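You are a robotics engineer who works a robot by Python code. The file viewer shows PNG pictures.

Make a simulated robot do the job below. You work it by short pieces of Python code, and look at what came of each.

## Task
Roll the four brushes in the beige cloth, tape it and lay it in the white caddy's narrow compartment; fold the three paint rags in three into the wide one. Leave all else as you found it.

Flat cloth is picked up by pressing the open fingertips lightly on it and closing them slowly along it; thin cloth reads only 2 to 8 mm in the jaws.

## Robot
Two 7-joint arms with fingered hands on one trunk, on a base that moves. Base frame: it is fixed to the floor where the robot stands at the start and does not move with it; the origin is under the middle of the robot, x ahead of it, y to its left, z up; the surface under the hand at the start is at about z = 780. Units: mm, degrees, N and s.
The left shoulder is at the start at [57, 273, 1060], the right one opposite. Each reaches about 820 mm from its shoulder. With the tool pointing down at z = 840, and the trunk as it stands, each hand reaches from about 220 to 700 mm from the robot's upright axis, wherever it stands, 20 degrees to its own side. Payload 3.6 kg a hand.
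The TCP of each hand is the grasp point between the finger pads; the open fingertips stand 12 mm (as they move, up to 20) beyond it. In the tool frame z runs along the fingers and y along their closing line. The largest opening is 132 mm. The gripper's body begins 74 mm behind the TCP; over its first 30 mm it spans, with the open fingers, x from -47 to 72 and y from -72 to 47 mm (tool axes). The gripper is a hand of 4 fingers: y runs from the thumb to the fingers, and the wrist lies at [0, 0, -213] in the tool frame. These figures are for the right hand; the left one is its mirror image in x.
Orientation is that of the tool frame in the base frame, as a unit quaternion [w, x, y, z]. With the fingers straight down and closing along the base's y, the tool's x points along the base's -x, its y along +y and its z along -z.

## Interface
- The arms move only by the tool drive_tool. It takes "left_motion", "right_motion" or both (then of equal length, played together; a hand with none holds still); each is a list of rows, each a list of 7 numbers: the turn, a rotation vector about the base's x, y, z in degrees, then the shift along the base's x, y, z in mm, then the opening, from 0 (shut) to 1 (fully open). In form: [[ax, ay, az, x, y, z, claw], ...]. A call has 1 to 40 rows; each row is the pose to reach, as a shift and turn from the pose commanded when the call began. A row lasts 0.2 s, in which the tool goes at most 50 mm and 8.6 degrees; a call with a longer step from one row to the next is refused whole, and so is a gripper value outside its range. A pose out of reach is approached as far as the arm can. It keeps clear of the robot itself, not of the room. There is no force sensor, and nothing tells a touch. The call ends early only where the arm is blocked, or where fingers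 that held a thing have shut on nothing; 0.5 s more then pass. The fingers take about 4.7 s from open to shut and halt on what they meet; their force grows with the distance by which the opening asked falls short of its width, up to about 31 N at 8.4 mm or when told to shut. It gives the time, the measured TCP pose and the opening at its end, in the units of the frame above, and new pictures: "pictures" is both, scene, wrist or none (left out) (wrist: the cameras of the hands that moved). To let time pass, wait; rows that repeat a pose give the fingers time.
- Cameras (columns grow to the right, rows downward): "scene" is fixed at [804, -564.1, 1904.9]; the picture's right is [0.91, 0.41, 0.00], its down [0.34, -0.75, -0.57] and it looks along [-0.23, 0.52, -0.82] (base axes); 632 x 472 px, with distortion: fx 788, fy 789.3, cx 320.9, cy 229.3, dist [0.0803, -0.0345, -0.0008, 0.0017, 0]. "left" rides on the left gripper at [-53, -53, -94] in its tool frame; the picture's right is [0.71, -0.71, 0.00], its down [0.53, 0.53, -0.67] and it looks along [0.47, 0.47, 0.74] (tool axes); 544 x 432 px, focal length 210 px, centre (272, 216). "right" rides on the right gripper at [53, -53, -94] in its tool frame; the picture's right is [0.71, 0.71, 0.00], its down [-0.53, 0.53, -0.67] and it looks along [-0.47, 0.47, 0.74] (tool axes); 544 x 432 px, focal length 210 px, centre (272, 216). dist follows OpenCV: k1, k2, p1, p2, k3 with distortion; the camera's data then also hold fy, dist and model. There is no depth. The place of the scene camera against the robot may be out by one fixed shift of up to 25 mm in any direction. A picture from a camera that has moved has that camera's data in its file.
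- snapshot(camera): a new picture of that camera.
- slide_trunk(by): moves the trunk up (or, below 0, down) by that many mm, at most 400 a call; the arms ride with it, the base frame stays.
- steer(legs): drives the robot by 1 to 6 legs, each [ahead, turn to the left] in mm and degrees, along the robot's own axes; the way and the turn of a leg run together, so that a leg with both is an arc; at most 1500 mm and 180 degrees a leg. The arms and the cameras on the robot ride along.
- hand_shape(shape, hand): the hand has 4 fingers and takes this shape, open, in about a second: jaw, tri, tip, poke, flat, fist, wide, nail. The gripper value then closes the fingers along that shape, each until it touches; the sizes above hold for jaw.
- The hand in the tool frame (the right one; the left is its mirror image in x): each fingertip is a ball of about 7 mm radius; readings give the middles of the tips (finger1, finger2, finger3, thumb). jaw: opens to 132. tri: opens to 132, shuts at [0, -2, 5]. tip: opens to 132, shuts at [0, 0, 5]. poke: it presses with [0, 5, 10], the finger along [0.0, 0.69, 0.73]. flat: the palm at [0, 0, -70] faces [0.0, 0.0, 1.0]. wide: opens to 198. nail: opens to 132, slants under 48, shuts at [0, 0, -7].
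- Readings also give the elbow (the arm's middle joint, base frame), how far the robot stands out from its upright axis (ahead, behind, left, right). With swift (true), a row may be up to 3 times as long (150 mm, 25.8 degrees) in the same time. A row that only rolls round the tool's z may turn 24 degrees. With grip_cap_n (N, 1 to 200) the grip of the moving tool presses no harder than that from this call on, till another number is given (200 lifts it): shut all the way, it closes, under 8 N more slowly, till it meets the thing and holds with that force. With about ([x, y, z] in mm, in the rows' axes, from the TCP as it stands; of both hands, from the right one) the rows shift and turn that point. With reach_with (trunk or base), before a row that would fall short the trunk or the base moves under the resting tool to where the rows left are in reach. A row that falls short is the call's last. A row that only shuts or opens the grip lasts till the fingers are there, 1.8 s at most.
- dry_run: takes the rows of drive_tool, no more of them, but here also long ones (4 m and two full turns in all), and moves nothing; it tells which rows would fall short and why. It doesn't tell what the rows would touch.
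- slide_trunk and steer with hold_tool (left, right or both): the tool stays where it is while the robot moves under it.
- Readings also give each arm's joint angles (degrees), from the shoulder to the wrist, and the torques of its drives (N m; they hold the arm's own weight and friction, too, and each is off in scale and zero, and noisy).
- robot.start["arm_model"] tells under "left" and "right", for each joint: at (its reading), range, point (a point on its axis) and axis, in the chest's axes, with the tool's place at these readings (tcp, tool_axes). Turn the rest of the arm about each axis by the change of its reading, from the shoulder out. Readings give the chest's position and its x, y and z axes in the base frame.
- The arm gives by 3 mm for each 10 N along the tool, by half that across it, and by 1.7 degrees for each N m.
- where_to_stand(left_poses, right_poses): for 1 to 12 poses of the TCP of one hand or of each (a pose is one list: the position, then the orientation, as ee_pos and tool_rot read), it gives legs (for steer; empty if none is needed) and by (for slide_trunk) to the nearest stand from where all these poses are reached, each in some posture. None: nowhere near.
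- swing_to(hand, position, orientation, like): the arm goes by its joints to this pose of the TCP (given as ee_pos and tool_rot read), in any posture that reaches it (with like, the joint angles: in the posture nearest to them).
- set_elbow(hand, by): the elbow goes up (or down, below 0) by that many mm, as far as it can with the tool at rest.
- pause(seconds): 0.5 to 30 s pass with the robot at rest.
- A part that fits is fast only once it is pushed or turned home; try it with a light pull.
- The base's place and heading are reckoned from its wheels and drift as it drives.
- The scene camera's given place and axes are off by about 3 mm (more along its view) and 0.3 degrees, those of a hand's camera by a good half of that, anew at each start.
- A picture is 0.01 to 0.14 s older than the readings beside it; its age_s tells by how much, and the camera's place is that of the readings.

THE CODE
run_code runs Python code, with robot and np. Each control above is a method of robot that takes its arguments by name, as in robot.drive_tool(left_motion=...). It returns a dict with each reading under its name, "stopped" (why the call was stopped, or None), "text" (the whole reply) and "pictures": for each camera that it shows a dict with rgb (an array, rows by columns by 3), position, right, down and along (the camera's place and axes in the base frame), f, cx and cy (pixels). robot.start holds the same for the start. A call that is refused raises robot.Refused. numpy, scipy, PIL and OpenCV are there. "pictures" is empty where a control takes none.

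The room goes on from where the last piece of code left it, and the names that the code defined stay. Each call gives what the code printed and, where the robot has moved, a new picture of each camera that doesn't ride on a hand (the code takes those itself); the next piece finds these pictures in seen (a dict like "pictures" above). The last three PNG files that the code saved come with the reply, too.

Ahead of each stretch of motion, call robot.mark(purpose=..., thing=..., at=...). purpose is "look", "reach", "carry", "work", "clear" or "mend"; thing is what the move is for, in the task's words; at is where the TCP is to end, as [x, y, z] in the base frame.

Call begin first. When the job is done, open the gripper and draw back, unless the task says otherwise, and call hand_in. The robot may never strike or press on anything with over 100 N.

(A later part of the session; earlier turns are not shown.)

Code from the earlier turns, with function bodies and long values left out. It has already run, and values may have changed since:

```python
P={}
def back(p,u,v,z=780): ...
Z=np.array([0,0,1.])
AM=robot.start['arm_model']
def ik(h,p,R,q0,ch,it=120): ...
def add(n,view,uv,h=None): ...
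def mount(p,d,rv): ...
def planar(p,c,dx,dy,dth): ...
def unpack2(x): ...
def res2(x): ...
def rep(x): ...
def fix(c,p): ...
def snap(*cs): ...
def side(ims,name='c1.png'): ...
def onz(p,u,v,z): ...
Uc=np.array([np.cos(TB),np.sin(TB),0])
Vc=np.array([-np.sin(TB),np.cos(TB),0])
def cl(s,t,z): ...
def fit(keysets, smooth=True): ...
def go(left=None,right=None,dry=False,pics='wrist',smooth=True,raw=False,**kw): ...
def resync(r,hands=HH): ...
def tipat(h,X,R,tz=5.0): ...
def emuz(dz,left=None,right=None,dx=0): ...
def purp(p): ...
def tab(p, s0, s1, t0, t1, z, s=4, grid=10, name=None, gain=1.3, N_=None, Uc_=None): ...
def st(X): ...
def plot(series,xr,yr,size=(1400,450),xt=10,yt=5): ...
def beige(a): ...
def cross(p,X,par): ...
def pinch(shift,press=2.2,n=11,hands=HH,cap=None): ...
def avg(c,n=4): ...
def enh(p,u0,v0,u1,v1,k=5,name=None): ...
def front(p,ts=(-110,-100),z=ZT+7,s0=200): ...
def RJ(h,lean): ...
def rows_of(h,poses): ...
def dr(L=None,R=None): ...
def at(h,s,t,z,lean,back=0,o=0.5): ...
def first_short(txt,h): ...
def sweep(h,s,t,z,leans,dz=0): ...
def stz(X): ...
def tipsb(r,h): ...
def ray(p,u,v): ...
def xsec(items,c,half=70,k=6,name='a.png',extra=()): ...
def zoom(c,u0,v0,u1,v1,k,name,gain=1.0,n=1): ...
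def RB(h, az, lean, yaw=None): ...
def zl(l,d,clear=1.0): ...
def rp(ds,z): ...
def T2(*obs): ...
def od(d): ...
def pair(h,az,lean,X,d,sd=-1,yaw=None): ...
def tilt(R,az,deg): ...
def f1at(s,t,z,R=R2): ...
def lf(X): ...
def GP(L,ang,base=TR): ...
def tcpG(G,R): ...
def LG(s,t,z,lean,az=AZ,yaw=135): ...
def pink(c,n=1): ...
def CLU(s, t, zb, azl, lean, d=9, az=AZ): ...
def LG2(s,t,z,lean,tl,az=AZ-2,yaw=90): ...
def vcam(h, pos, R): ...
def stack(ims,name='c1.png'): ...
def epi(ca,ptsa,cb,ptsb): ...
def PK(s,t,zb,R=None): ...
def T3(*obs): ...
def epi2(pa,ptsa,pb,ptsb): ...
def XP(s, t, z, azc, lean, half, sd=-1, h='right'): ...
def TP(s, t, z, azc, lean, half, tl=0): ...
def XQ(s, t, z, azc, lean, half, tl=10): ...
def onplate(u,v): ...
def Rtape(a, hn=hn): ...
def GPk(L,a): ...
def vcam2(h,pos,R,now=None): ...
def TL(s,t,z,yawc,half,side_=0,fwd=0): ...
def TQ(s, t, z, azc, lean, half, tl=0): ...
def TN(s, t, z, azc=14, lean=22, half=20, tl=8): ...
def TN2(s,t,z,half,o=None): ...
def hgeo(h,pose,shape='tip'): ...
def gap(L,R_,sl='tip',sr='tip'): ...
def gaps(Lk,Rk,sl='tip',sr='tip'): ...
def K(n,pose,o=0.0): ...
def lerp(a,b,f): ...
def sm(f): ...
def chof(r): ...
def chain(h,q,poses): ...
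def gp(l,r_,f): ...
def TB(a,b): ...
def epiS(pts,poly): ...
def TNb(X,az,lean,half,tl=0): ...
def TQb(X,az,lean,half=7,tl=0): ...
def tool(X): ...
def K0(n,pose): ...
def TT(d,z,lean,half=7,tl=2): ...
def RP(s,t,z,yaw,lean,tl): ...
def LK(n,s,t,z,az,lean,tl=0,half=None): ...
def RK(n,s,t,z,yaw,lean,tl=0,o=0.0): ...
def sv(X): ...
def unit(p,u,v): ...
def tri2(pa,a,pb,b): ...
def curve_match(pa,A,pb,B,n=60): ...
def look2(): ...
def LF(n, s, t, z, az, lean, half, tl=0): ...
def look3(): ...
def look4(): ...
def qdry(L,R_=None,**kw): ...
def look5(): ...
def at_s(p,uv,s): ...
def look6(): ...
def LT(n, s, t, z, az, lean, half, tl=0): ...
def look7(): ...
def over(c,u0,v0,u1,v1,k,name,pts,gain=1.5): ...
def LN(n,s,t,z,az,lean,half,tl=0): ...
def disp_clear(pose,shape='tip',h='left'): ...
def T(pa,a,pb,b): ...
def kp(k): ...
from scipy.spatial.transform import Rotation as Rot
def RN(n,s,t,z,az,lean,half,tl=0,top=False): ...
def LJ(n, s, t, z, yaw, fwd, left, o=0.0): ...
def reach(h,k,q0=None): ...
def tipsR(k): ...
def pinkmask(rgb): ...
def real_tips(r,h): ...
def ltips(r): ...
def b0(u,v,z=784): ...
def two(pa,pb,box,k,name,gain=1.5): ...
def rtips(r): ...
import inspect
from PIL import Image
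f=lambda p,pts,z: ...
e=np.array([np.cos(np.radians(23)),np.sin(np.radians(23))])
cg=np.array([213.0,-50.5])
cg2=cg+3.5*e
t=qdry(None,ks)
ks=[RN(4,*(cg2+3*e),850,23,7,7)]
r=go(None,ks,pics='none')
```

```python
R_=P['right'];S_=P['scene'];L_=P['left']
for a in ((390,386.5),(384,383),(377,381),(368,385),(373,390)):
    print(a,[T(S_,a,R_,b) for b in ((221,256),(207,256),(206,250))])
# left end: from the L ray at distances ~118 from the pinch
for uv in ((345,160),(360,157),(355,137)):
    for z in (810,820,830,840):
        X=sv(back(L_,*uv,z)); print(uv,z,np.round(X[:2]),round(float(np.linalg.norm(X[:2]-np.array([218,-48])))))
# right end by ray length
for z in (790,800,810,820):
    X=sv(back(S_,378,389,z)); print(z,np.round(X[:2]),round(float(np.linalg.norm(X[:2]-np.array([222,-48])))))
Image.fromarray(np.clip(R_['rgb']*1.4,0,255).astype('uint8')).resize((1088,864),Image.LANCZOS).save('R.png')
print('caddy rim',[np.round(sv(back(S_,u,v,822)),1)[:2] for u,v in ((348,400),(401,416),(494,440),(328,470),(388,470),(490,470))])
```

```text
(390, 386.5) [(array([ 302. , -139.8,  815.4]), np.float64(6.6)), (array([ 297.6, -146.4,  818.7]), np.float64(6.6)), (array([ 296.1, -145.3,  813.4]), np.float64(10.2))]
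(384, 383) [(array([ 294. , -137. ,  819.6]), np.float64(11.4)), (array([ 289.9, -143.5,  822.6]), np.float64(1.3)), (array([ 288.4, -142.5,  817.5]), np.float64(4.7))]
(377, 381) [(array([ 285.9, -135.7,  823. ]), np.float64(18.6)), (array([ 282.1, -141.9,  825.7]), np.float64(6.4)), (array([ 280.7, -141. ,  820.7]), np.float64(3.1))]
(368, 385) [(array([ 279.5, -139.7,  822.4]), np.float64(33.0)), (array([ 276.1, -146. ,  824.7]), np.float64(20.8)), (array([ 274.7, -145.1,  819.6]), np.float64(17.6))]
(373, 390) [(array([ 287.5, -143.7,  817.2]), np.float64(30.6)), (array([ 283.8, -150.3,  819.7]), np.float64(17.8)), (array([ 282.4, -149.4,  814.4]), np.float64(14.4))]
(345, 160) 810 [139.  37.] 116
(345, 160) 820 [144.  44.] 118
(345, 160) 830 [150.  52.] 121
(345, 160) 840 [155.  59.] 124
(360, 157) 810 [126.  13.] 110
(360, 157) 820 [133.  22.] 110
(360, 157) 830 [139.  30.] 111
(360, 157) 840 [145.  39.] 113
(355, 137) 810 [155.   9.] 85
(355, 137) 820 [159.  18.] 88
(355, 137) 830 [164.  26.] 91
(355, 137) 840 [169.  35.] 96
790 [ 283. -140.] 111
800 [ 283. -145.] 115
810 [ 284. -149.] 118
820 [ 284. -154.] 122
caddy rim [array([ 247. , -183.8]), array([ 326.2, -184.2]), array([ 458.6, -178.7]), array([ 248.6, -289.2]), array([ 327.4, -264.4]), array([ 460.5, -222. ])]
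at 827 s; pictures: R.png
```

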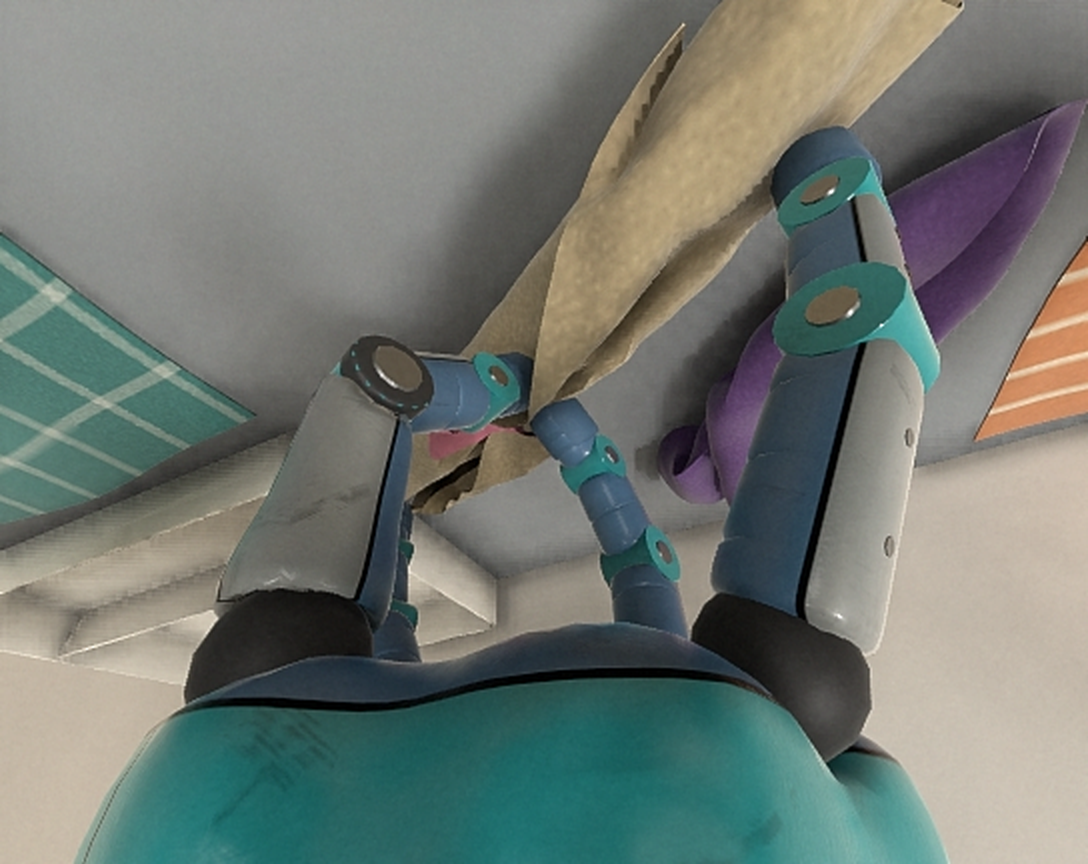

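```python
print('div right end',np.round(sv(back(R_,31.5,326.5,820))),'far-left top',np.round(sv(back(R_,248,311,822))))
ks=[RN(4,221,-52,884,21,7,7),RN(7,250,-150,897,8,7,7),RN(8,280,-300,895,-9,7,7)]
t=qdry(None,ks); print(t[:60])
if t.startswith('every'):
    robot.mark(purpose='carry',thing='the taped roll of brushes',at=[float(x) for x in ks[-1][1]])
    r=go(None,ks,pics='none')
    print([np.round(sv(x),1) for x in rtips(r)])
    snap()
    Image.fromarray(np.clip(P['right']['rgb']*1.4,0,255).astype('uint8')).resize((1088,864),Image.LANCZOS).save('R.png')
    zoom('scene',280,340,520,472,5,'Sz.png',1.2,4)
```

```text
div right end [ 328. -472.  820.] far-left top [ 454. -180.  822.]
every row is in reach
right fingertips at the last pose, as 
t 831.4 stopped None
right pos [ 725.5 -255.4  900.6] d [0.4 0.2 0.6] rot err [-0.   0.3  0.1] w 14.0 q [ 120.   73. -101.   83.  111.  -84.   43.] tq [15.92, 1.29, 3.69, -1.25, -0.07, 0.05, 0.11]
   tips [[74.6, 0.4, 3.4], [-0.2, 5.7, 1.2], [-75.3, -0.2, 4.3], [-0.4, -6.7, 2.9]]
[array([ 292.2, -226.2,  897.2]), array([ 285.5, -300.9,  900.1]), array([ 268.5, -374.2,  896.3]), array([ 273.5, -299.2,  896.9])]
at 833 s; pictures: scene, R.png, Sz.png
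```

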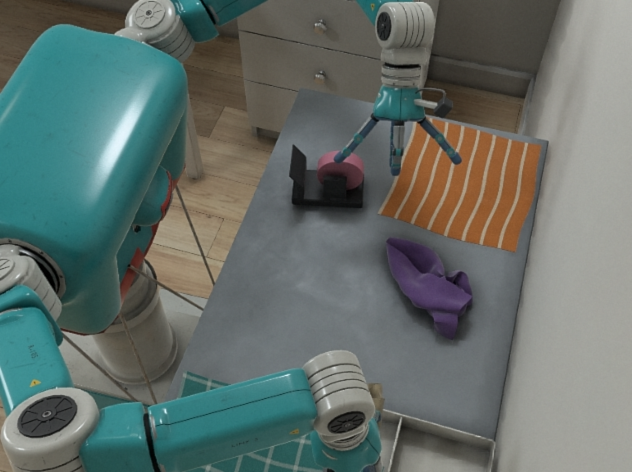

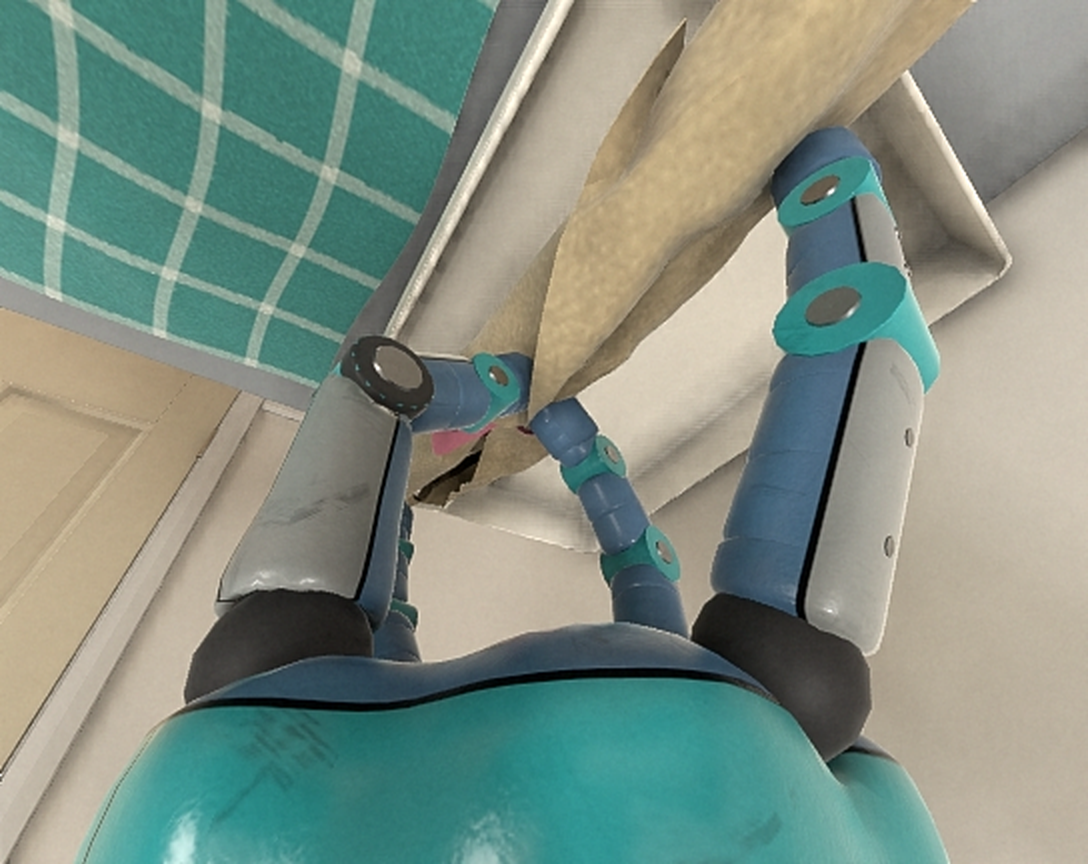

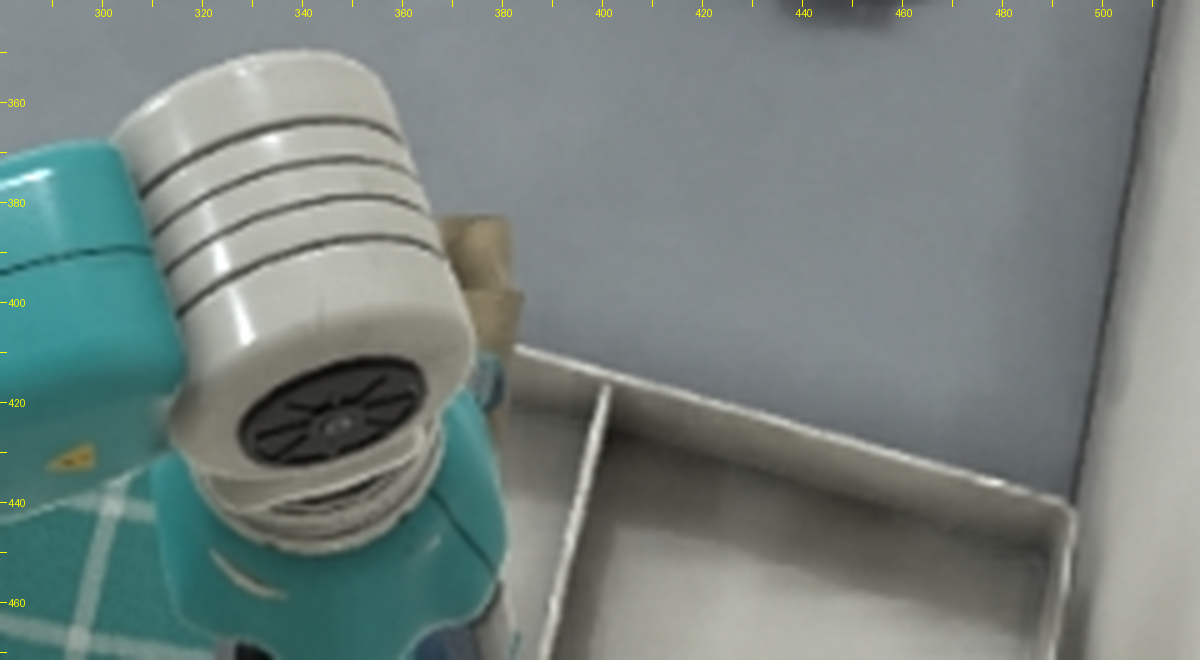

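```python
Rq=R_; R_=P['right'];S_=P['scene']
print('far-left top',T(R_,(505,131),S_,(494,440.5)),T(R_,(505,131),Rq,(248,311)))
for z in (818,822,826):
    print(z,'near rim',f(R_,((281,0),(240,75),(195,165)),z),'right rim',f(R_,((222,256),(260,267),(298,276)),z),'left rim',f(R_,((452,36),(480,88),(505,131)),z),'far rim',f(R_,((495,140),(466,161),(370,229),(326,256)),z))
print('table right edge',f(R_,((0,154),(80,183),(150,206)),783))
print('green',f(R_,((0,136),(80,167),(155,192),(172,168),(212,105),(250,0)),784))
for z in (850,860,870,880):
    print(z,'right end',f(R_,((207,250),(221,254)),z),'left end',f(S_,((381,383),(368,383),(384,398)),z))
```

```text
far-left top (array([ 459.1, -176.9,  818.5]), np.float64(2.1)) (array([ 450.8, -178.4,  824.1]), np.float64(1.6))
818 near rim [(244, -231), (243, -275), (245, -359)] right rim [(333, -482), (398, -482), (474, -477)] left rim [(344, -178), (398, -177), (460, -176)] far rim [(463, -184), (466, -209), (474, -329), (470, -407)]
822 near rim [(244, -231), (243, -274), (244, -356)] right rim [(330, -476), (394, -476), (468, -471)] left rim [(342, -179), (394, -179), (455, -177)] far rim [(458, -185), (460, -210), (468, -327), (464, -403)]
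826 near rim [(243, -231), (242, -274), (244, -353)] right rim [(328, -471), (390, -471), (462, -465)] left rim [(339, -181), (390, -180), (449, -179)] far rim [(452, -187), (454, -211), (462, -325), (458, -399)]
table right edge [(90, -472), (153, -474), (225, -472)]
green [(93, -448), (152, -449), (224, -444), (230, -400), (238, -316), (230, -241)]
850 right end [(293, -433), (310, -433)] left end [(288, -156), (270, -162), (297, -177)]
860 right end [(288, -419), (304, -419)] left end [(288, -161), (270, -166), (298, -181)]
870 right end [(283, -405), (298, -405)] left end [(289, -165), (271, -171), (298, -186)]
880 right end [(278, -391), (292, -390)] left end [(289, -170), (272, -175), (299, -190)]
at 833 s; pictures: none, as the robot has not moved
```

```python
ks=[RN(4,284,-330,884,-13,7,7),RN(4,284,-330,856,-13,7,7)]
t=qdry(None,ks); print(t[:60])
if t.startswith('every'):
    robot.mark(purpose='carry',thing="the taped roll into the caddy's narrow compartment",at=[float(x) for x in RN(1,278,-330,814,-13,7,7)[1]])
    r=go(None,ks,pics='none')
    snap()
    Image.fromarray(np.clip(P['right']['rgb']*1.3,0,255).astype('uint8')).resize((1088,864),Image.LANCZOS).save('R.png')
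    zoom('scene',280,340,520,472,5,'Sz.png',1.2,4)
```

```text
every row is in reach
right fingertips at the last pose, as 
t 837.3 stopped None
right pos [ 732.7 -285.   860.8] d [ 0.3 -0.1 -0.2] rot err [-0.   0.1  0.2] w 14.0 q [ 117.   76. -104.   84.  110.  -79.   44.] tq [14.8, 2.63, 3.92, -1.9, -0.03, 0.1, -0.03]
   tips [[74.6, 0.4, 3.4], [-0.2, 5.7, 1.2], [-75.3, -0.2, 4.3], [-0.4, -6.7, 2.9]]
at 837 s; pictures: scene, R.png, Sz.png
```

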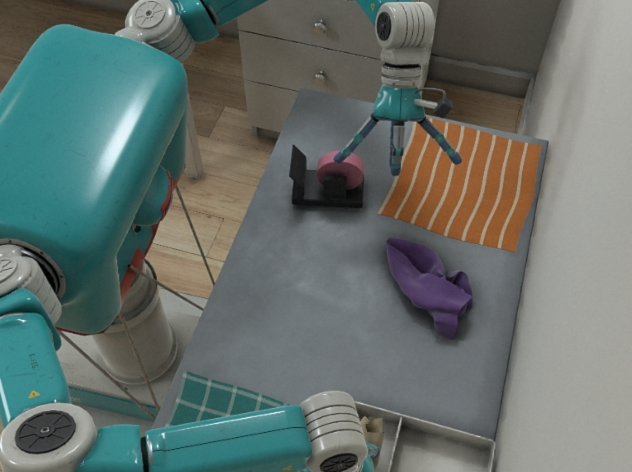

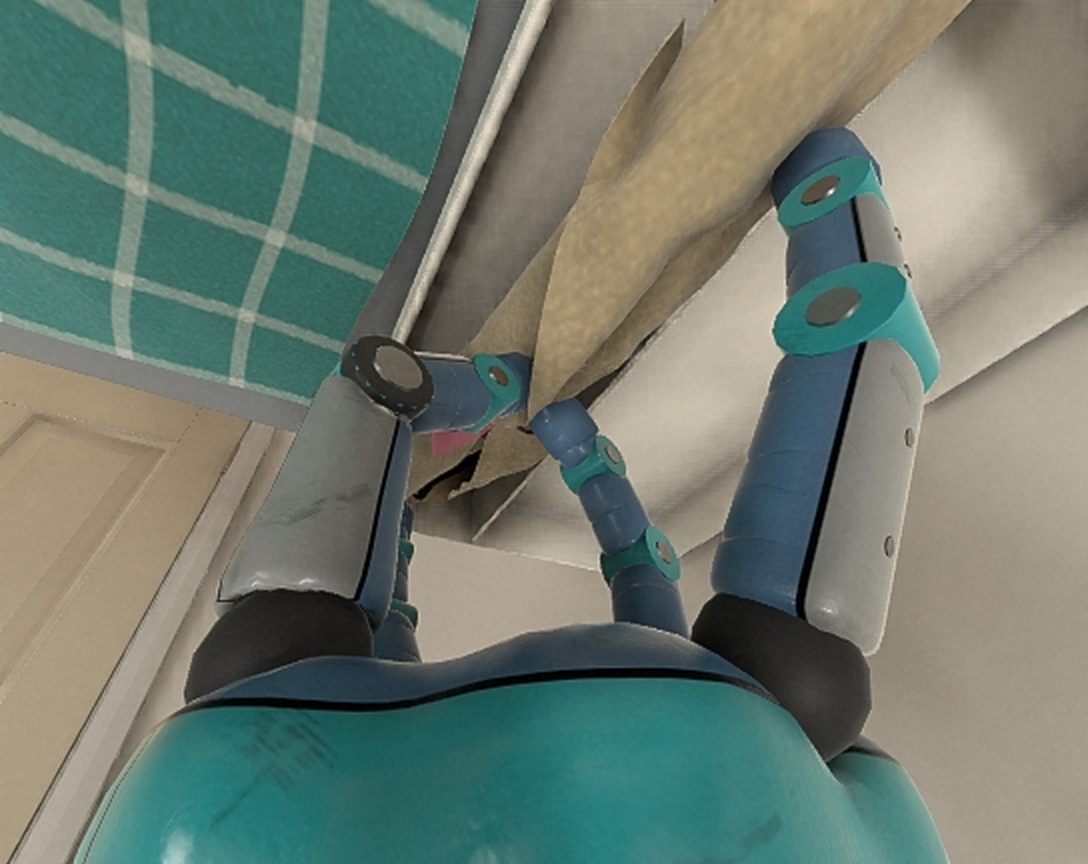

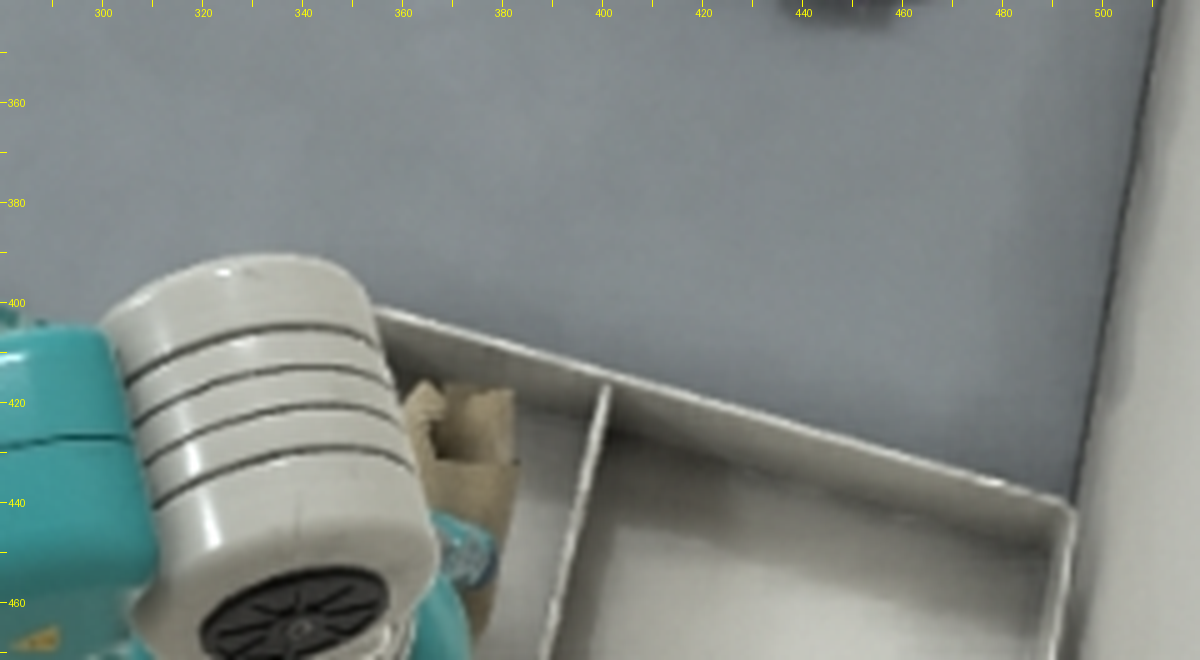

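```python
ks=[RN(4,285,-331,834,-13,7,7),RN(4,280,-331,813,-11,5,7)]
t=qdry(None,ks); print(t[:60])
if t.startswith('every'):
    r=go(None,ks,pics='none')
    print([np.round(sv(x),1) for x in rtips(r)])
    ks=[RN(3,280,-331,814,-11,5,15),RN(2,280,-331,828,-11,5,18),RN(5,276,-335,885,-11,7,30)]
    robot.mark(purpose='clear',thing='the taped roll in the caddy',at=[float(x) for x in ks[-1][1]])
    r=go(None,ks,pics='none')
    snap()
    Image.fromarray(np.clip(P['right']['rgb']*1.3,0,255).astype('uint8')).resize((1088,864),Image.LANCZOS).save('R.png')
    zoom('scene',280,340,520,472,5,'Sz.png',1.2,4)
```

```text
every row is in reach
right fingertips at the last pose, as 
t 839.3 stopped None
right pos [ 729.  -285.8  818.7] d [0.3 0.6 0.7] rot err [ 0.  -0.   0.1] w 14.0 q [ 112.   75. -104.   86.  109.  -76.   43.] tq [14.49, 2.8, 3.79, -1.16, -0.01, 0.12, -0.01]
   tips [[74.6, 0.4, 3.4], [-0.2, 5.7, 1.2], [-75.3, -0.2, 4.3], [-0.4, -6.7, 2.9]]
[array([ 294.8, -257.2,  815.4]), array([ 285.6, -331.7,  818. ]), array([ 265.8, -404.3,  814.4]), array([ 273.5, -329.5,  815.2])]
t 841.9 stopped None
right pos [ 725.6 -290.8  891. ] d [ 0.6 -0.   1. ] rot err [-0.   0.2  0.1] w 44.9 q [ 119.   77. -103.   84.  110.  -84.   41.] tq [14.22, 0.39, 3.65, -1.87, 0.1, 0.02, 0.04]
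   tips [[91.0, -0.3, -5.2], [0.5, 29.1, 5.3], [-94.3, 0.0, -7.8], [0.4, -28.9, 5.8]]
at 842 s; pictures: scene, R.png, Sz.png
```

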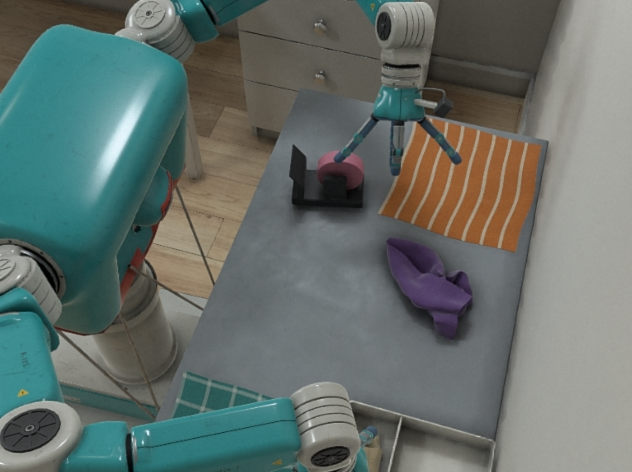

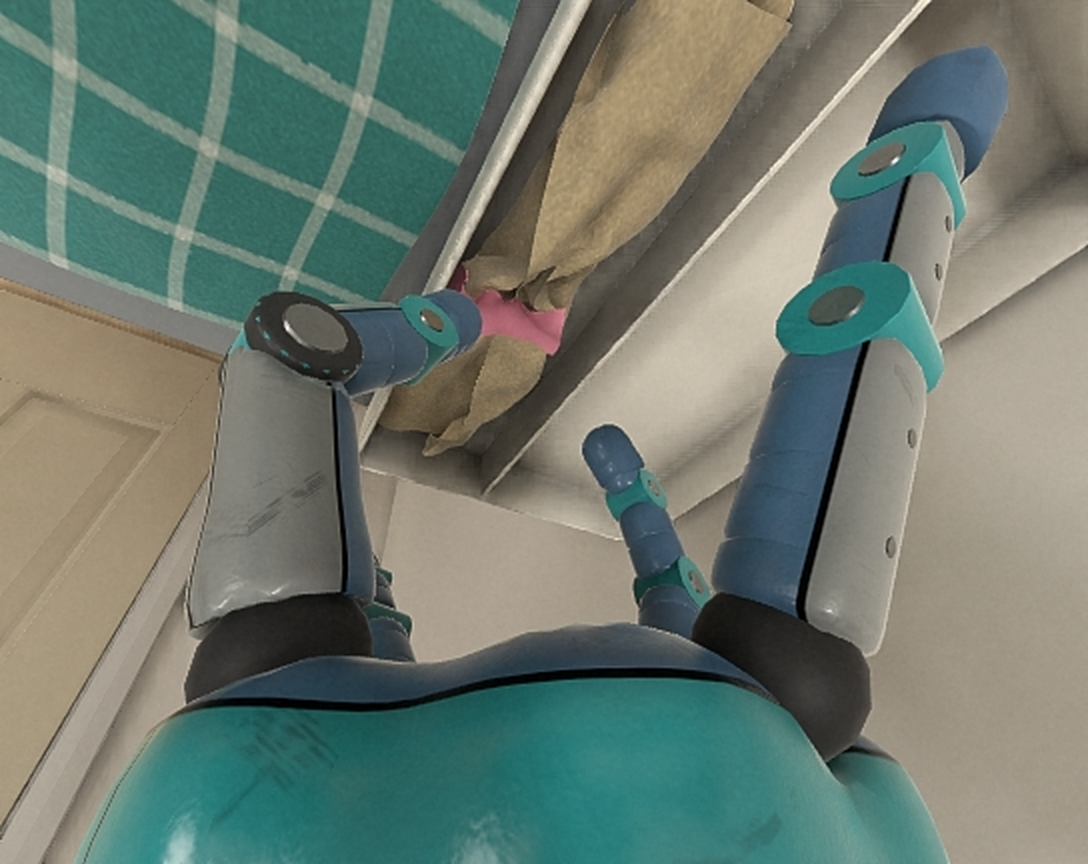

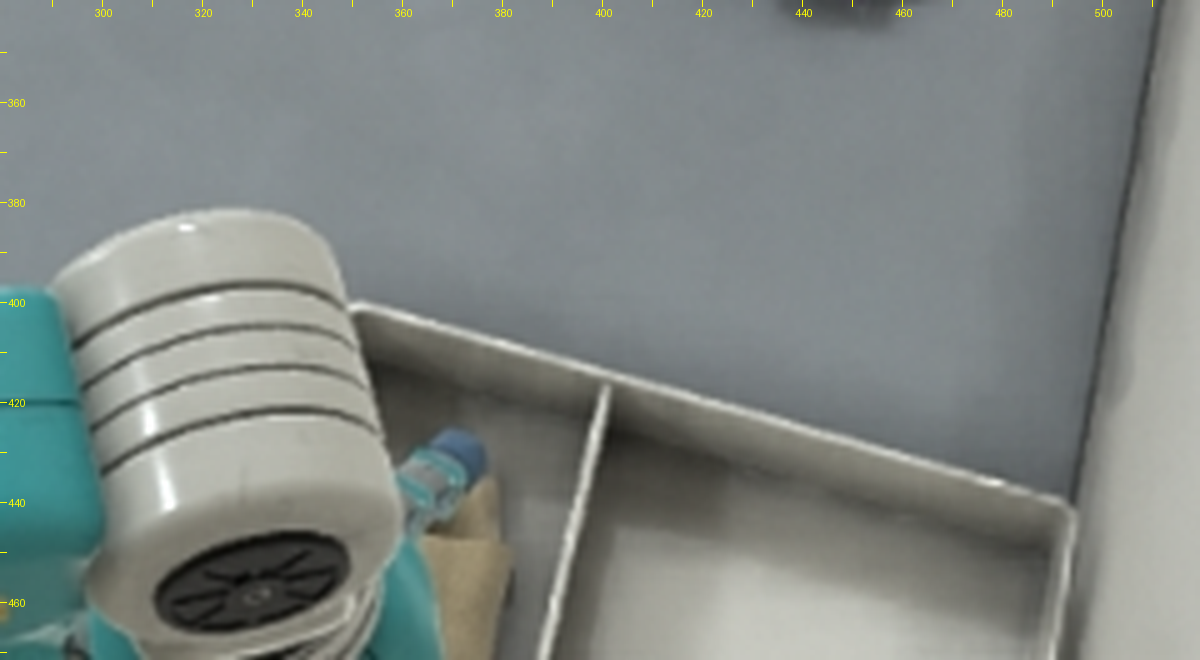

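```python
snap()
zoom('scene',375,225,490,350,8,'Sz.png',1.9,8)
zoom('left',160,0,340,160,6,'Lz.png',1.5,6)
Image.fromarray(P['scene']['rgb']).resize((1264,944),Image.LANCZOS).save('S.png')
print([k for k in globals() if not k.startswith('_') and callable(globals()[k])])
```

```text
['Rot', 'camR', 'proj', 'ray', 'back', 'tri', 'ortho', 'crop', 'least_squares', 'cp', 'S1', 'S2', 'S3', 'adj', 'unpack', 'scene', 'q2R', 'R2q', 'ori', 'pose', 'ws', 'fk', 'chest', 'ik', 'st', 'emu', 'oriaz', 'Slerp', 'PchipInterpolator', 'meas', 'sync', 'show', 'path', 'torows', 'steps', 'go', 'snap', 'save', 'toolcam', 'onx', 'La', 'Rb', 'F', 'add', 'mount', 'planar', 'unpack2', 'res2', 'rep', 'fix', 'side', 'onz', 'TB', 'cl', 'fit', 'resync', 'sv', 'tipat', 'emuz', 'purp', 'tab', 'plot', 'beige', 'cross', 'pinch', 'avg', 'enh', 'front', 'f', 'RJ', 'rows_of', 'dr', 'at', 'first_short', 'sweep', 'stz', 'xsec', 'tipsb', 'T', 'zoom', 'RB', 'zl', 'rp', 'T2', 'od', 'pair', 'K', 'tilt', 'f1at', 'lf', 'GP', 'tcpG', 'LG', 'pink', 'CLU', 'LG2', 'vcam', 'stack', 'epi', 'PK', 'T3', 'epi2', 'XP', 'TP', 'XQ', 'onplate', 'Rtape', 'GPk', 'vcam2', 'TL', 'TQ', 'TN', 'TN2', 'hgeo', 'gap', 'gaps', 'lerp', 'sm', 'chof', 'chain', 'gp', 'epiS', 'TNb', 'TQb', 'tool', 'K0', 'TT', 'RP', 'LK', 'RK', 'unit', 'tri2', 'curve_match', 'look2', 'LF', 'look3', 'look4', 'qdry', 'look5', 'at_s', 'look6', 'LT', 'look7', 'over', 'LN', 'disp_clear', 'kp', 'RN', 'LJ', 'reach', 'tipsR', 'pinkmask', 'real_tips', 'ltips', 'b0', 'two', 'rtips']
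at 842 s; pictures: Sz.png, Lz.png, S.png
```

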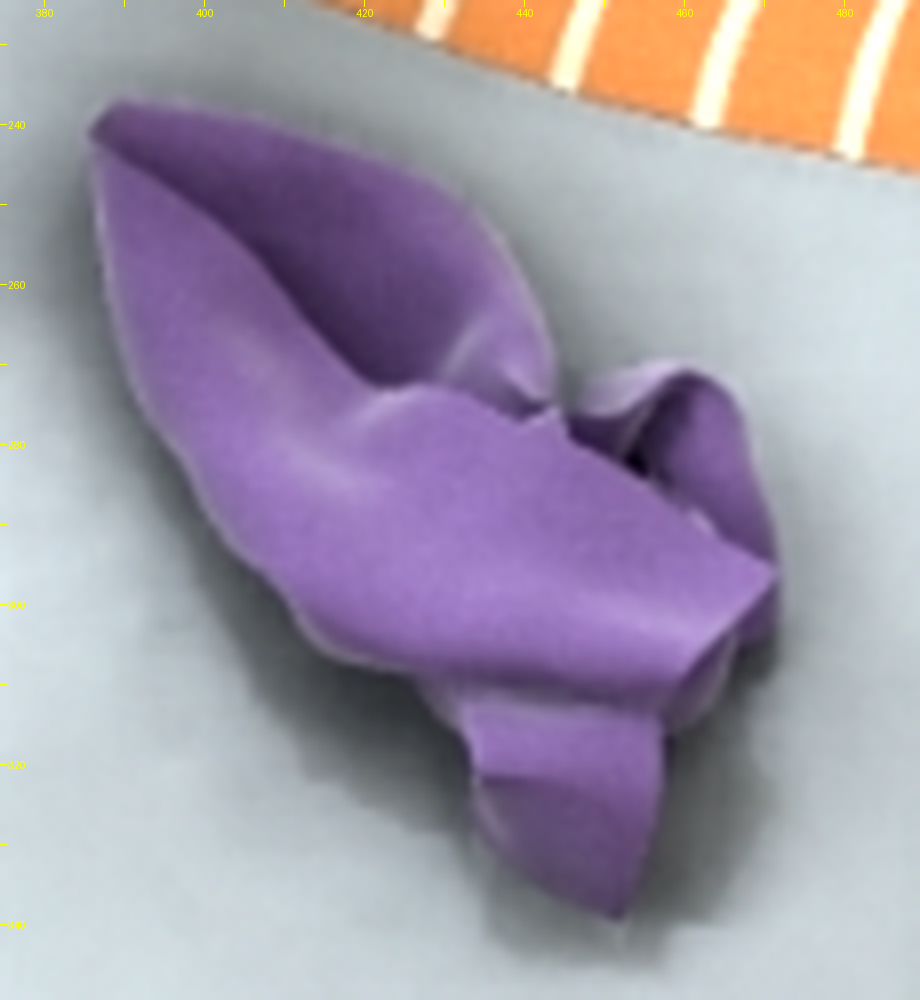

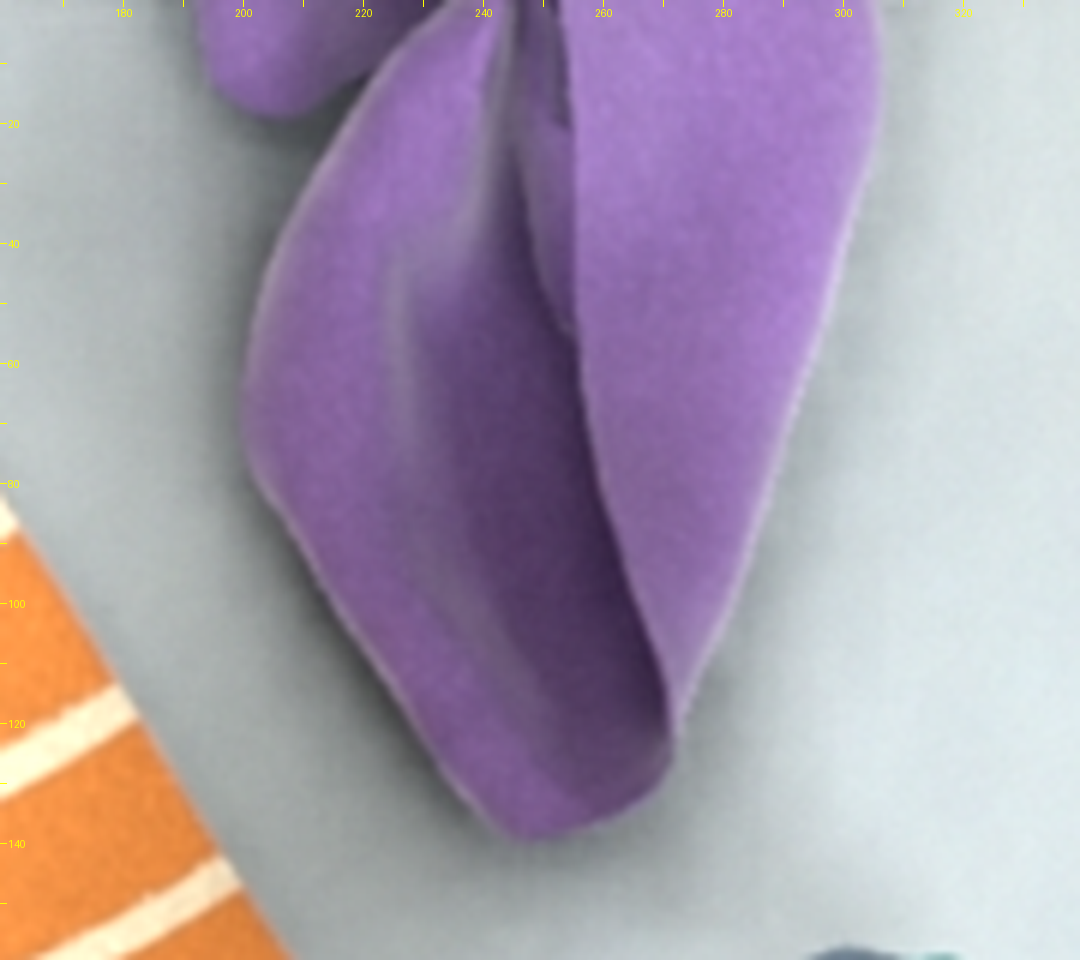

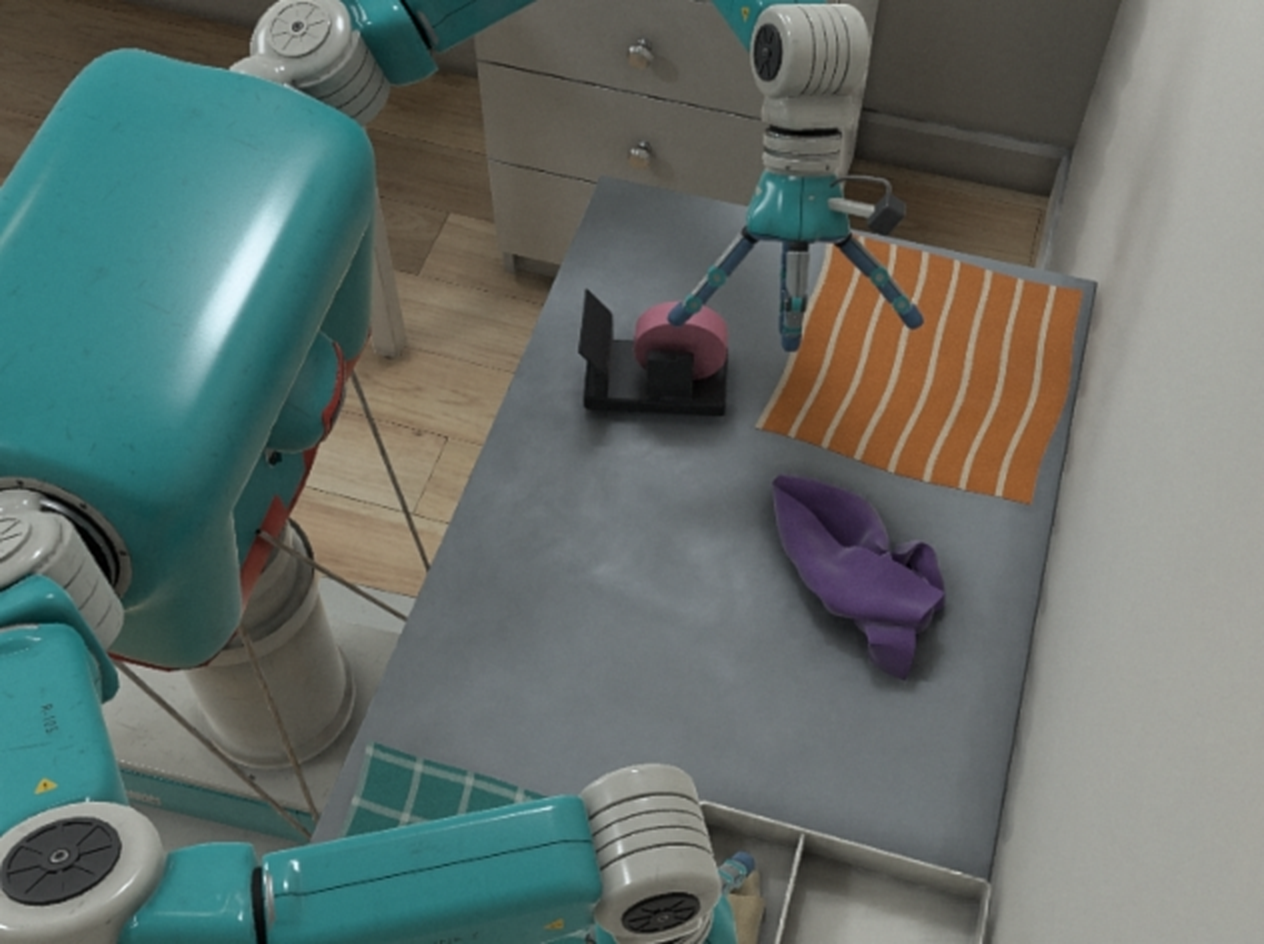

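```python
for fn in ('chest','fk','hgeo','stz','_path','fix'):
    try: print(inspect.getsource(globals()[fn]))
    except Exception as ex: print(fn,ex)
print(sv(np.array([116,1.5,0])))
S_=P['scene']
print('base front',[np.round(back(S_,u,v,z)) for u,v,z in ((155,417,150),(155,417,100),(200,300,150),(180,296,150))])
print(r['text'][-900:])
```

```text
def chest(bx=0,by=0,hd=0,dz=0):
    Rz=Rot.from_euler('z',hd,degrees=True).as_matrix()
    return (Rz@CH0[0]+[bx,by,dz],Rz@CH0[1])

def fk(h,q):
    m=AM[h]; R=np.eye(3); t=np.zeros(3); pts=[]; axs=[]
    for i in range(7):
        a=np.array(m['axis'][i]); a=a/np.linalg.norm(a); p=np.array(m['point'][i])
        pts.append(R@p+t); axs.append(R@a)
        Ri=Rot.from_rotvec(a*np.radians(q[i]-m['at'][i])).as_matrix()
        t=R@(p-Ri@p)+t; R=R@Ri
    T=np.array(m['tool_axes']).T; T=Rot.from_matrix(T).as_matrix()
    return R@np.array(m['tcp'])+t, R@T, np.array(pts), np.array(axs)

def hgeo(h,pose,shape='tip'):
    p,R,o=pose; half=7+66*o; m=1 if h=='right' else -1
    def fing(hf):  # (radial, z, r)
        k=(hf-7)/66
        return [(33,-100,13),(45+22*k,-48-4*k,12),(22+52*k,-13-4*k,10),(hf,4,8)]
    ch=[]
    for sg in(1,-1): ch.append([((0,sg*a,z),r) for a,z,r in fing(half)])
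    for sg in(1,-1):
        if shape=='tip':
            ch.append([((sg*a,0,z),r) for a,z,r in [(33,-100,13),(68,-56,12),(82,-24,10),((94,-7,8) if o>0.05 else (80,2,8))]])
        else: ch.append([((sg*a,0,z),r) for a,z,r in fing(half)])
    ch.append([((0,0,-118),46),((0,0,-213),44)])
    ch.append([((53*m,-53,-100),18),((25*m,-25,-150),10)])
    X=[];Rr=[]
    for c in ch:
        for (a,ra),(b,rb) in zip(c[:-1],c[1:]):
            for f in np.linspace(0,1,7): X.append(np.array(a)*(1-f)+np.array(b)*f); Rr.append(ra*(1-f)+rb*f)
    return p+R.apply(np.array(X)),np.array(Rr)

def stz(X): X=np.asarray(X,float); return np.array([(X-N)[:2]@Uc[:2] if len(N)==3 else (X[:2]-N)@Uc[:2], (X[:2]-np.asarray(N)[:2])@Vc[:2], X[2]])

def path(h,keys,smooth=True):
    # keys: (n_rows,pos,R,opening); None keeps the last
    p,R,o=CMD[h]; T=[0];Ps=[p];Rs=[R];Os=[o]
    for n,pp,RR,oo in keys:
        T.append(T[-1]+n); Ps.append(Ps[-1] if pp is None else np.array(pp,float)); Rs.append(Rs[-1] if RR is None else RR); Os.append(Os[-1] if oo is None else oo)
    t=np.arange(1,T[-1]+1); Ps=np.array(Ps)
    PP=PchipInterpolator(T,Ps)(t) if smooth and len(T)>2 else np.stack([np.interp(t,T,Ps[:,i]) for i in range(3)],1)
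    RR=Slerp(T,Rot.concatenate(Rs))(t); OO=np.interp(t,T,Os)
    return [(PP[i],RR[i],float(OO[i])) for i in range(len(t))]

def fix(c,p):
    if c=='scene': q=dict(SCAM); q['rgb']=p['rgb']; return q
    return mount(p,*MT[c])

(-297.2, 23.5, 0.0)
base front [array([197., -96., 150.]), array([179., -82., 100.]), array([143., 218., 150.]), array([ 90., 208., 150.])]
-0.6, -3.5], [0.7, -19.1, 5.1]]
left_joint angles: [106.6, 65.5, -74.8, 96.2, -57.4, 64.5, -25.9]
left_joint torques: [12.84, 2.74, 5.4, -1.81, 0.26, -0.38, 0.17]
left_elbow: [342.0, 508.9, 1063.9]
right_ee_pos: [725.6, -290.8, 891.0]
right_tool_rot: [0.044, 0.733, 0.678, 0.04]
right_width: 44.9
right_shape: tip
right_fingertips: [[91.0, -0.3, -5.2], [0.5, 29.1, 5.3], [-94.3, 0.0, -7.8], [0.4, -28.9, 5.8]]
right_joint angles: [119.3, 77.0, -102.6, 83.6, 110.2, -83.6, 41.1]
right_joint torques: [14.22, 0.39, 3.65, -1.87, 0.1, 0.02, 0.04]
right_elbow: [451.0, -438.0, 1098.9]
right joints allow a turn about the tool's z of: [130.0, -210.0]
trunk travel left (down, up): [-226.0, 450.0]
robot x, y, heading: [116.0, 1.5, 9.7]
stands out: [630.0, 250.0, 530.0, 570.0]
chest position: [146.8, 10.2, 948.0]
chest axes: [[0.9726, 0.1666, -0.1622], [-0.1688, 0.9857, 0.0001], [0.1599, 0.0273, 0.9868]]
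at 842 s; pictures: none, as the robot has not moved
```

```python
def JP(h,n,s,t,z,az=0,lean=50,cam='out',o=0.0,tl=0):
    # jaw-45; nip (tool z=5) at (s,t,z); wrist toward az (0 near, >0 right), lean from vertical
    a=-np.cos(np.radians(az))*Uc-np.sin(np.radians(az))*Vc
    l=np.radians(lean); zt=-(np.sin(l)*a+np.cos(l)*Z); u=-np.cos(l)*a+np.sin(l)*Z
    left=np.cross(Z,-a)
    outw=left if h=='left' else -left
    c={'out':outw,'in':-outw,'top':u,'bot':-u}[cam]
    m=1 if h=='right' else -1
    ct=np.array([m,-1,0])/np.sqrt(2); zt_=np.array([0,0,1.])
    A=np.c_[ct,np.cross(zt_,ct),zt_]; B=np.c_[c,np.cross(zt,c),zt]
    R_=Rot.from_matrix(B@A.T)
    if tl: R_=Rot.from_rotvec(np.radians(tl)*zt)*R_
    return (n,cl(s,t,z)-R_.apply([0,0,5]),R_,o)
def chest_at(bs,bt,hd,dz=-80):
    # base at (s,t), heading relative to Uc; chest from the two known trunk states
    k=dz/-80; fx=20+(31.5-20)*k; pitch=np.radians(5.23+(9.3-5.23)*k)
    Rz=Rot.from_euler('z',6.4+hd,degrees=True).as_matrix(); Ry=Rot.from_euler('y',pitch).as_matrix()
    b=cl(bs,bt,0); return (np.array([b[0],b[1],1029+dz])+Rz@np.array([fx,0,0]),Rz@Ry)
print(chest_at(-297.2,23.5,3.3))
def chain_ik(h,keys,chs,q0):
    out=[];q=np.array(q0,float)
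    for k,c in zip(keys,chs):
        q,e,el=ik(h,k[1],k[2],q,c,200); rg=np.array(AM[h]['range']); mg=np.minimum(q-rg[:,0],rg[:,1]-q)
        out.append((round(e,1),np.round(q).astype(int).tolist(),int(mg.min()),np.round(stz(el)).astype(int).tolist()))
    return out
qL0=np.array(r['left_joint angles']); qR0=np.array(r['right_joint angles'])
for cam in ('out','in','top'):
  for bs in (-400,-460,-520):
    c=chest_at(bs,-60,0)
    print(cam,bs)
    for h,sg,q0 in (('left',1,qL0),('right',-1,qR0)):
        print('   ',h,chain_ik(h,[JP(h,1,-38,-60+sg*107,785,-sg*15,55,cam)],[c],q0))
```

```text
(array([147.08231379,   6.8323949 , 949.        ]), array([[ 0.9727471 , -0.16848938,  0.15929345],
       [ 0.16627471,  0.98570347,  0.02722853],
       [-0.16160382,  0.        ,  0.98685572]]))
out -400
    left [(65.9, [71, 33, -70, 142, -162, 113, 133], 2, [-49, 299, 842])]
    right [(56.2, [168, -7, -138, 142, 32, -50, 59], 2, [-228, -114, 1180])]
out -460
    left [(24.6, [60, 37, -55, 142, -162, 106, 117], 2, [-141, 341, 809])]
    right [(19.4, [155, 12, -145, 142, 20, -57, 44], 2, [-205, -208, 1198])]
out -520
    left [(0.0, [83, 53, -77, 138, -155, 84, 137], 6, [-180, 379, 941])]
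    right [(0.2, [123, 48, -120, 137, 25, -68, -7], 6, [-179, -422, 1108])]
in -400
    left [(64.5, [88, 32, -82, 142, -150, 113, -28], 2, [-21, 270, 921])]
    right [(64.6, [107, 32, -97, 142, 39, -102, 170], 2, [-18, -358, 1017])]
in -460
    left [(19.4, [155, 12, -145, 142, -160, 57, 44], 2, [-205, 88, 1198])]
    right [(26.4, [116, 45, -110, 142, 31, -81, 170], 2, [-103, -413, 1076])]
in -520
    left [(0.0, [105, 54, -101, 138, -154, 76, -24], 6, [-172, 352, 1035])]
    right [(0.1, [104, 54, -99, 138, 26, -76, 154], 6, [-173, -475, 1028])]
top -400
    left [(64.5, [88, 32, -82, 142, -150, 113, 62], 2, [-21, 270, 921])]
    right [(53.1, [10, -21, -41, 142, -40, -99, 134], 2, [-330, -211, 663])]
top -460
    left [(24.6, [60, 37, -54, 142, -162, 106, 27], 2, [-141, 341, 809])]
    right [(14.6, [17, -21, -24, 142, -24, -99, 127], 2, [-354, -214, 666])]
top -520
    left [(0.0, [97, 55, -92, 138, -154, 79, 59], 6, [-173, 366, 1000])]
    right [(0.0, [39, 18, -30, 136, 5, -101, 170], 2, [-277, -400, 699])]
at 842 s; pictures: none, as the robot has not moved
```

```python
qLs={'out':[83,53,-77,138,-155,84,137],'in':[105,54,-101,138,-154,76,-24],'top':[97,55,-92,138,-154,79,59]}
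qRs={'out':[104,54,-99,138,26,-76,-25],'in':[104,54,-99,138,26,-76,154],'top':[104,54,-99,138,26,-76,64]}
print('PICK')
for bs in (-297,-360,-420):
  for dz in (0,100,200):
    for az,lean in ((15,55),(35,55),(55,55),(35,45)):
        c=chest_at(bs,-60,0,dz)
        o=chain_ik('right',[JP('right',1,-38,-60-107,785,az,lean,'out')],[c],qRs['out'])[0]
        if o[0]<3: print(bs,dz,az,lean,o)
print('LAY')
for (bs,bt,hd) in ((-297,23.5,-25),(-270,-100,-20),(-280,-200,-12),(-290,-326,0),(-360,-326,0),(-420,-326,0)):
  for dz in (-80,-180):
    c=chest_at(bs,bt,hd,dz); res=[]
    for h,sg,q0 in (('left',1,qLs['out']),('right',-1,qRs['out'])):
        az=-sg*10+hd*0.7
        ks=[JP(h,1,s,-326+sg*107,z,az,l,'out') for s,z,l in ((410,1040,65),(340,930,55),(430,860,50),(340,830,55))]
        res.append([o[0] for o in chain_ik(h,ks,[c]*4,q0)])
    print(bs,bt,hd,dz,res)
```

```text
PICK
-297 100 15 55 (0.0, [97, -17, -144, 137, 27, -108, 49], 3, [-4, -152, 1103])
-297 100 35 55 (0.0, [80, 16, -145, 141, -20, -102, 1], 2, [50, -339, 1065])
-297 100 55 55 (0.0, [80, 36, -145, 140, -40, -72, -14], 2, [39, -442, 1097])
-297 200 15 55 (0.0, [60, 7, -141, 118, -6, -104, 11], 5, [-3, -320, 1081])
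-297 200 35 55 (0.2, [62, 17, -145, 120, -27, -89, -1], 2, [6, -375, 1101])
-297 200 55 55 (0.0, [63, 29, -145, 118, -46, -66, -7], 2, [6, -432, 1129])
-297 200 35 45 (0.0, [70, 15, -145, 124, -15, -82, 3], 2, [25, -347, 1138])
-360 100 15 55 (0.0, [79, 20, -130, 134, -1, -103, 4], 9, [-13, -356, 1067])
-360 100 35 55 (0.1, [85, 26, -141, 136, -20, -86, 1], 5, [-7, -381, 1110])
-360 100 55 55 (0.1, [82, 44, -138, 133, -39, -55, -13], 9, [-35, -475, 1126])
-360 100 35 45 (0.0, [85, 34, -132, 138, -7, -73, -10], 6, [-13, -416, 1126])
-360 200 15 55 (0.0, [59, 19, -131, 114, -12, -91, -1], 16, [-62, -382, 1092])
-360 200 35 55 (0.0, [61, 29, -134, 115, -29, -72, -7], 12, [-61, -430, 1117])
-360 200 55 55 (0.0, [60, 39, -131, 112, -48, -47, -10], 15, [-74, -479, 1137])
-360 200 35 45 (0.3, [65, 30, -130, 118, -16, -65, -14], 16, [-52, -431, 1140])
-420 0 55 55 (0.0, [96, 64, -123, 140, -19, -37, -27], 3, [-121, -534, 1097])
-420 100 15 55 (0.0, [73, 33, -118, 129, -5, -89, -11], 15, [-86, -426, 1063])
-420 100 35 55 (0.0, [73, 45, -120, 129, -19, -64, -21], 14, [-107, -487, 1084])
-420 100 55 55 (0.0, [71, 55, -116, 124, -29, -34, -28], 19, [-134, -532, 1100])
-420 100 35 45 (0.0, [78, 45, -118, 130, -1, -59, -27], 13, [-97, -478, 1112])
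-420 200 15 55 (0.0, [59, 25, -124, 108, -12, -79, -6], 23, [-121, -408, 1104])
-420 200 35 55 (0.0, [59, 35, -124, 108, -29, -58, -12], 22, [-129, -458, 1123])
-420 200 55 55 (0.0, [56, 44, -117, 103, -48, -31, -13], 29, [-151, -502, 1129])
-420 200 35 45 (0.2, [64, 35, -123, 110, -12, -52, -20], 24, [-117, -451, 1147])
LAY
-297 23.5 -25 -80 [[0.2, 0.1, 0.0, 0.0], [0.3, 0.1, 31.1, 61.1]]
-297 23.5 -25 -180 [[0.1, 0.0, 0.1, 0.0], [20.7, 42.3, 25.9, 64.8]]
-270 -100 -20 -80 [[0.1, 0.0, 0.0, 0.0], [0.0, 0.0, 0.0, 0.2]]
-270 -100 -20 -180 [[0.0, 0.1, 0.0, 0.0], [0.1, 0.0, 0.1, 0.0]]
-280 -200 -12 -80 [[0.0, 0.0, 0.2, 0.0], [0.3, 0.2, 0.1, 0.0]]
-280 -200 -12 -180 [[0.0, 0.2, 0.0, 0.0], [0.1, 0.0, 0.0, 0.0]]
-290 -326 0 -80 [[0.0, 0.0, 0.0, 0.0], [0.0, 0.0, 0.0, 0.0]]
-290 -326 0 -180 [[0.0, 0.0, 0.1, 0.0], [0.0, 0.0, 0.2, 0.1]]
-360 -326 0 -80 [[0.0, 0.0, 0.0, 0.0], [0.0, 0.0, 0.0, 0.0]]
-360 -326 0 -180 [[0.0, 0.1, 0.2, 0.0], [0.0, 0.1, 0.2, 0.1]]
-420 -326 0 -80 [[0.2, 0.0, 29.2, 64.1], [0.3, 0.0, 29.3, 64.1]]
-420 -326 0 -180 [[18.1, 44.8, 23.4, 67.5], [18.2, 44.8, 23.5, 67.4]]
at 842 s; pictures: none, as the robot has not moved
```

```python
Image.fromarray(np.clip(P['left']['rgb']*1.3,0,255).astype('uint8')).resize((1088,864),Image.LANCZOS).save('L.png')
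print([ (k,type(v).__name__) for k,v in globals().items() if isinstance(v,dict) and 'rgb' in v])
for c in ('left','right'):
    Image.fromarray(np.clip(robot.start['pictures'][c]['rgb']*1.2,0,255).astype('uint8')).resize((1088,864),Image.LANCZOS).save(c+'0.png')
```

```text
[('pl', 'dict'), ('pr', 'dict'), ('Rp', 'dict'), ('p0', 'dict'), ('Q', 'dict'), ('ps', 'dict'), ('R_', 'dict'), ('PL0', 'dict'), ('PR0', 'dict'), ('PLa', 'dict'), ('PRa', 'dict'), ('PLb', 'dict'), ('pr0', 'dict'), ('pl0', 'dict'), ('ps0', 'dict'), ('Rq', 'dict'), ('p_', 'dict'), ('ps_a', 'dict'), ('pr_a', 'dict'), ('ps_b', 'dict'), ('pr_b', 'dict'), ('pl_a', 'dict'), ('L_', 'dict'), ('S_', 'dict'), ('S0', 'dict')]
at 842 s; pictures: L.png, left0.png, right0.png
```

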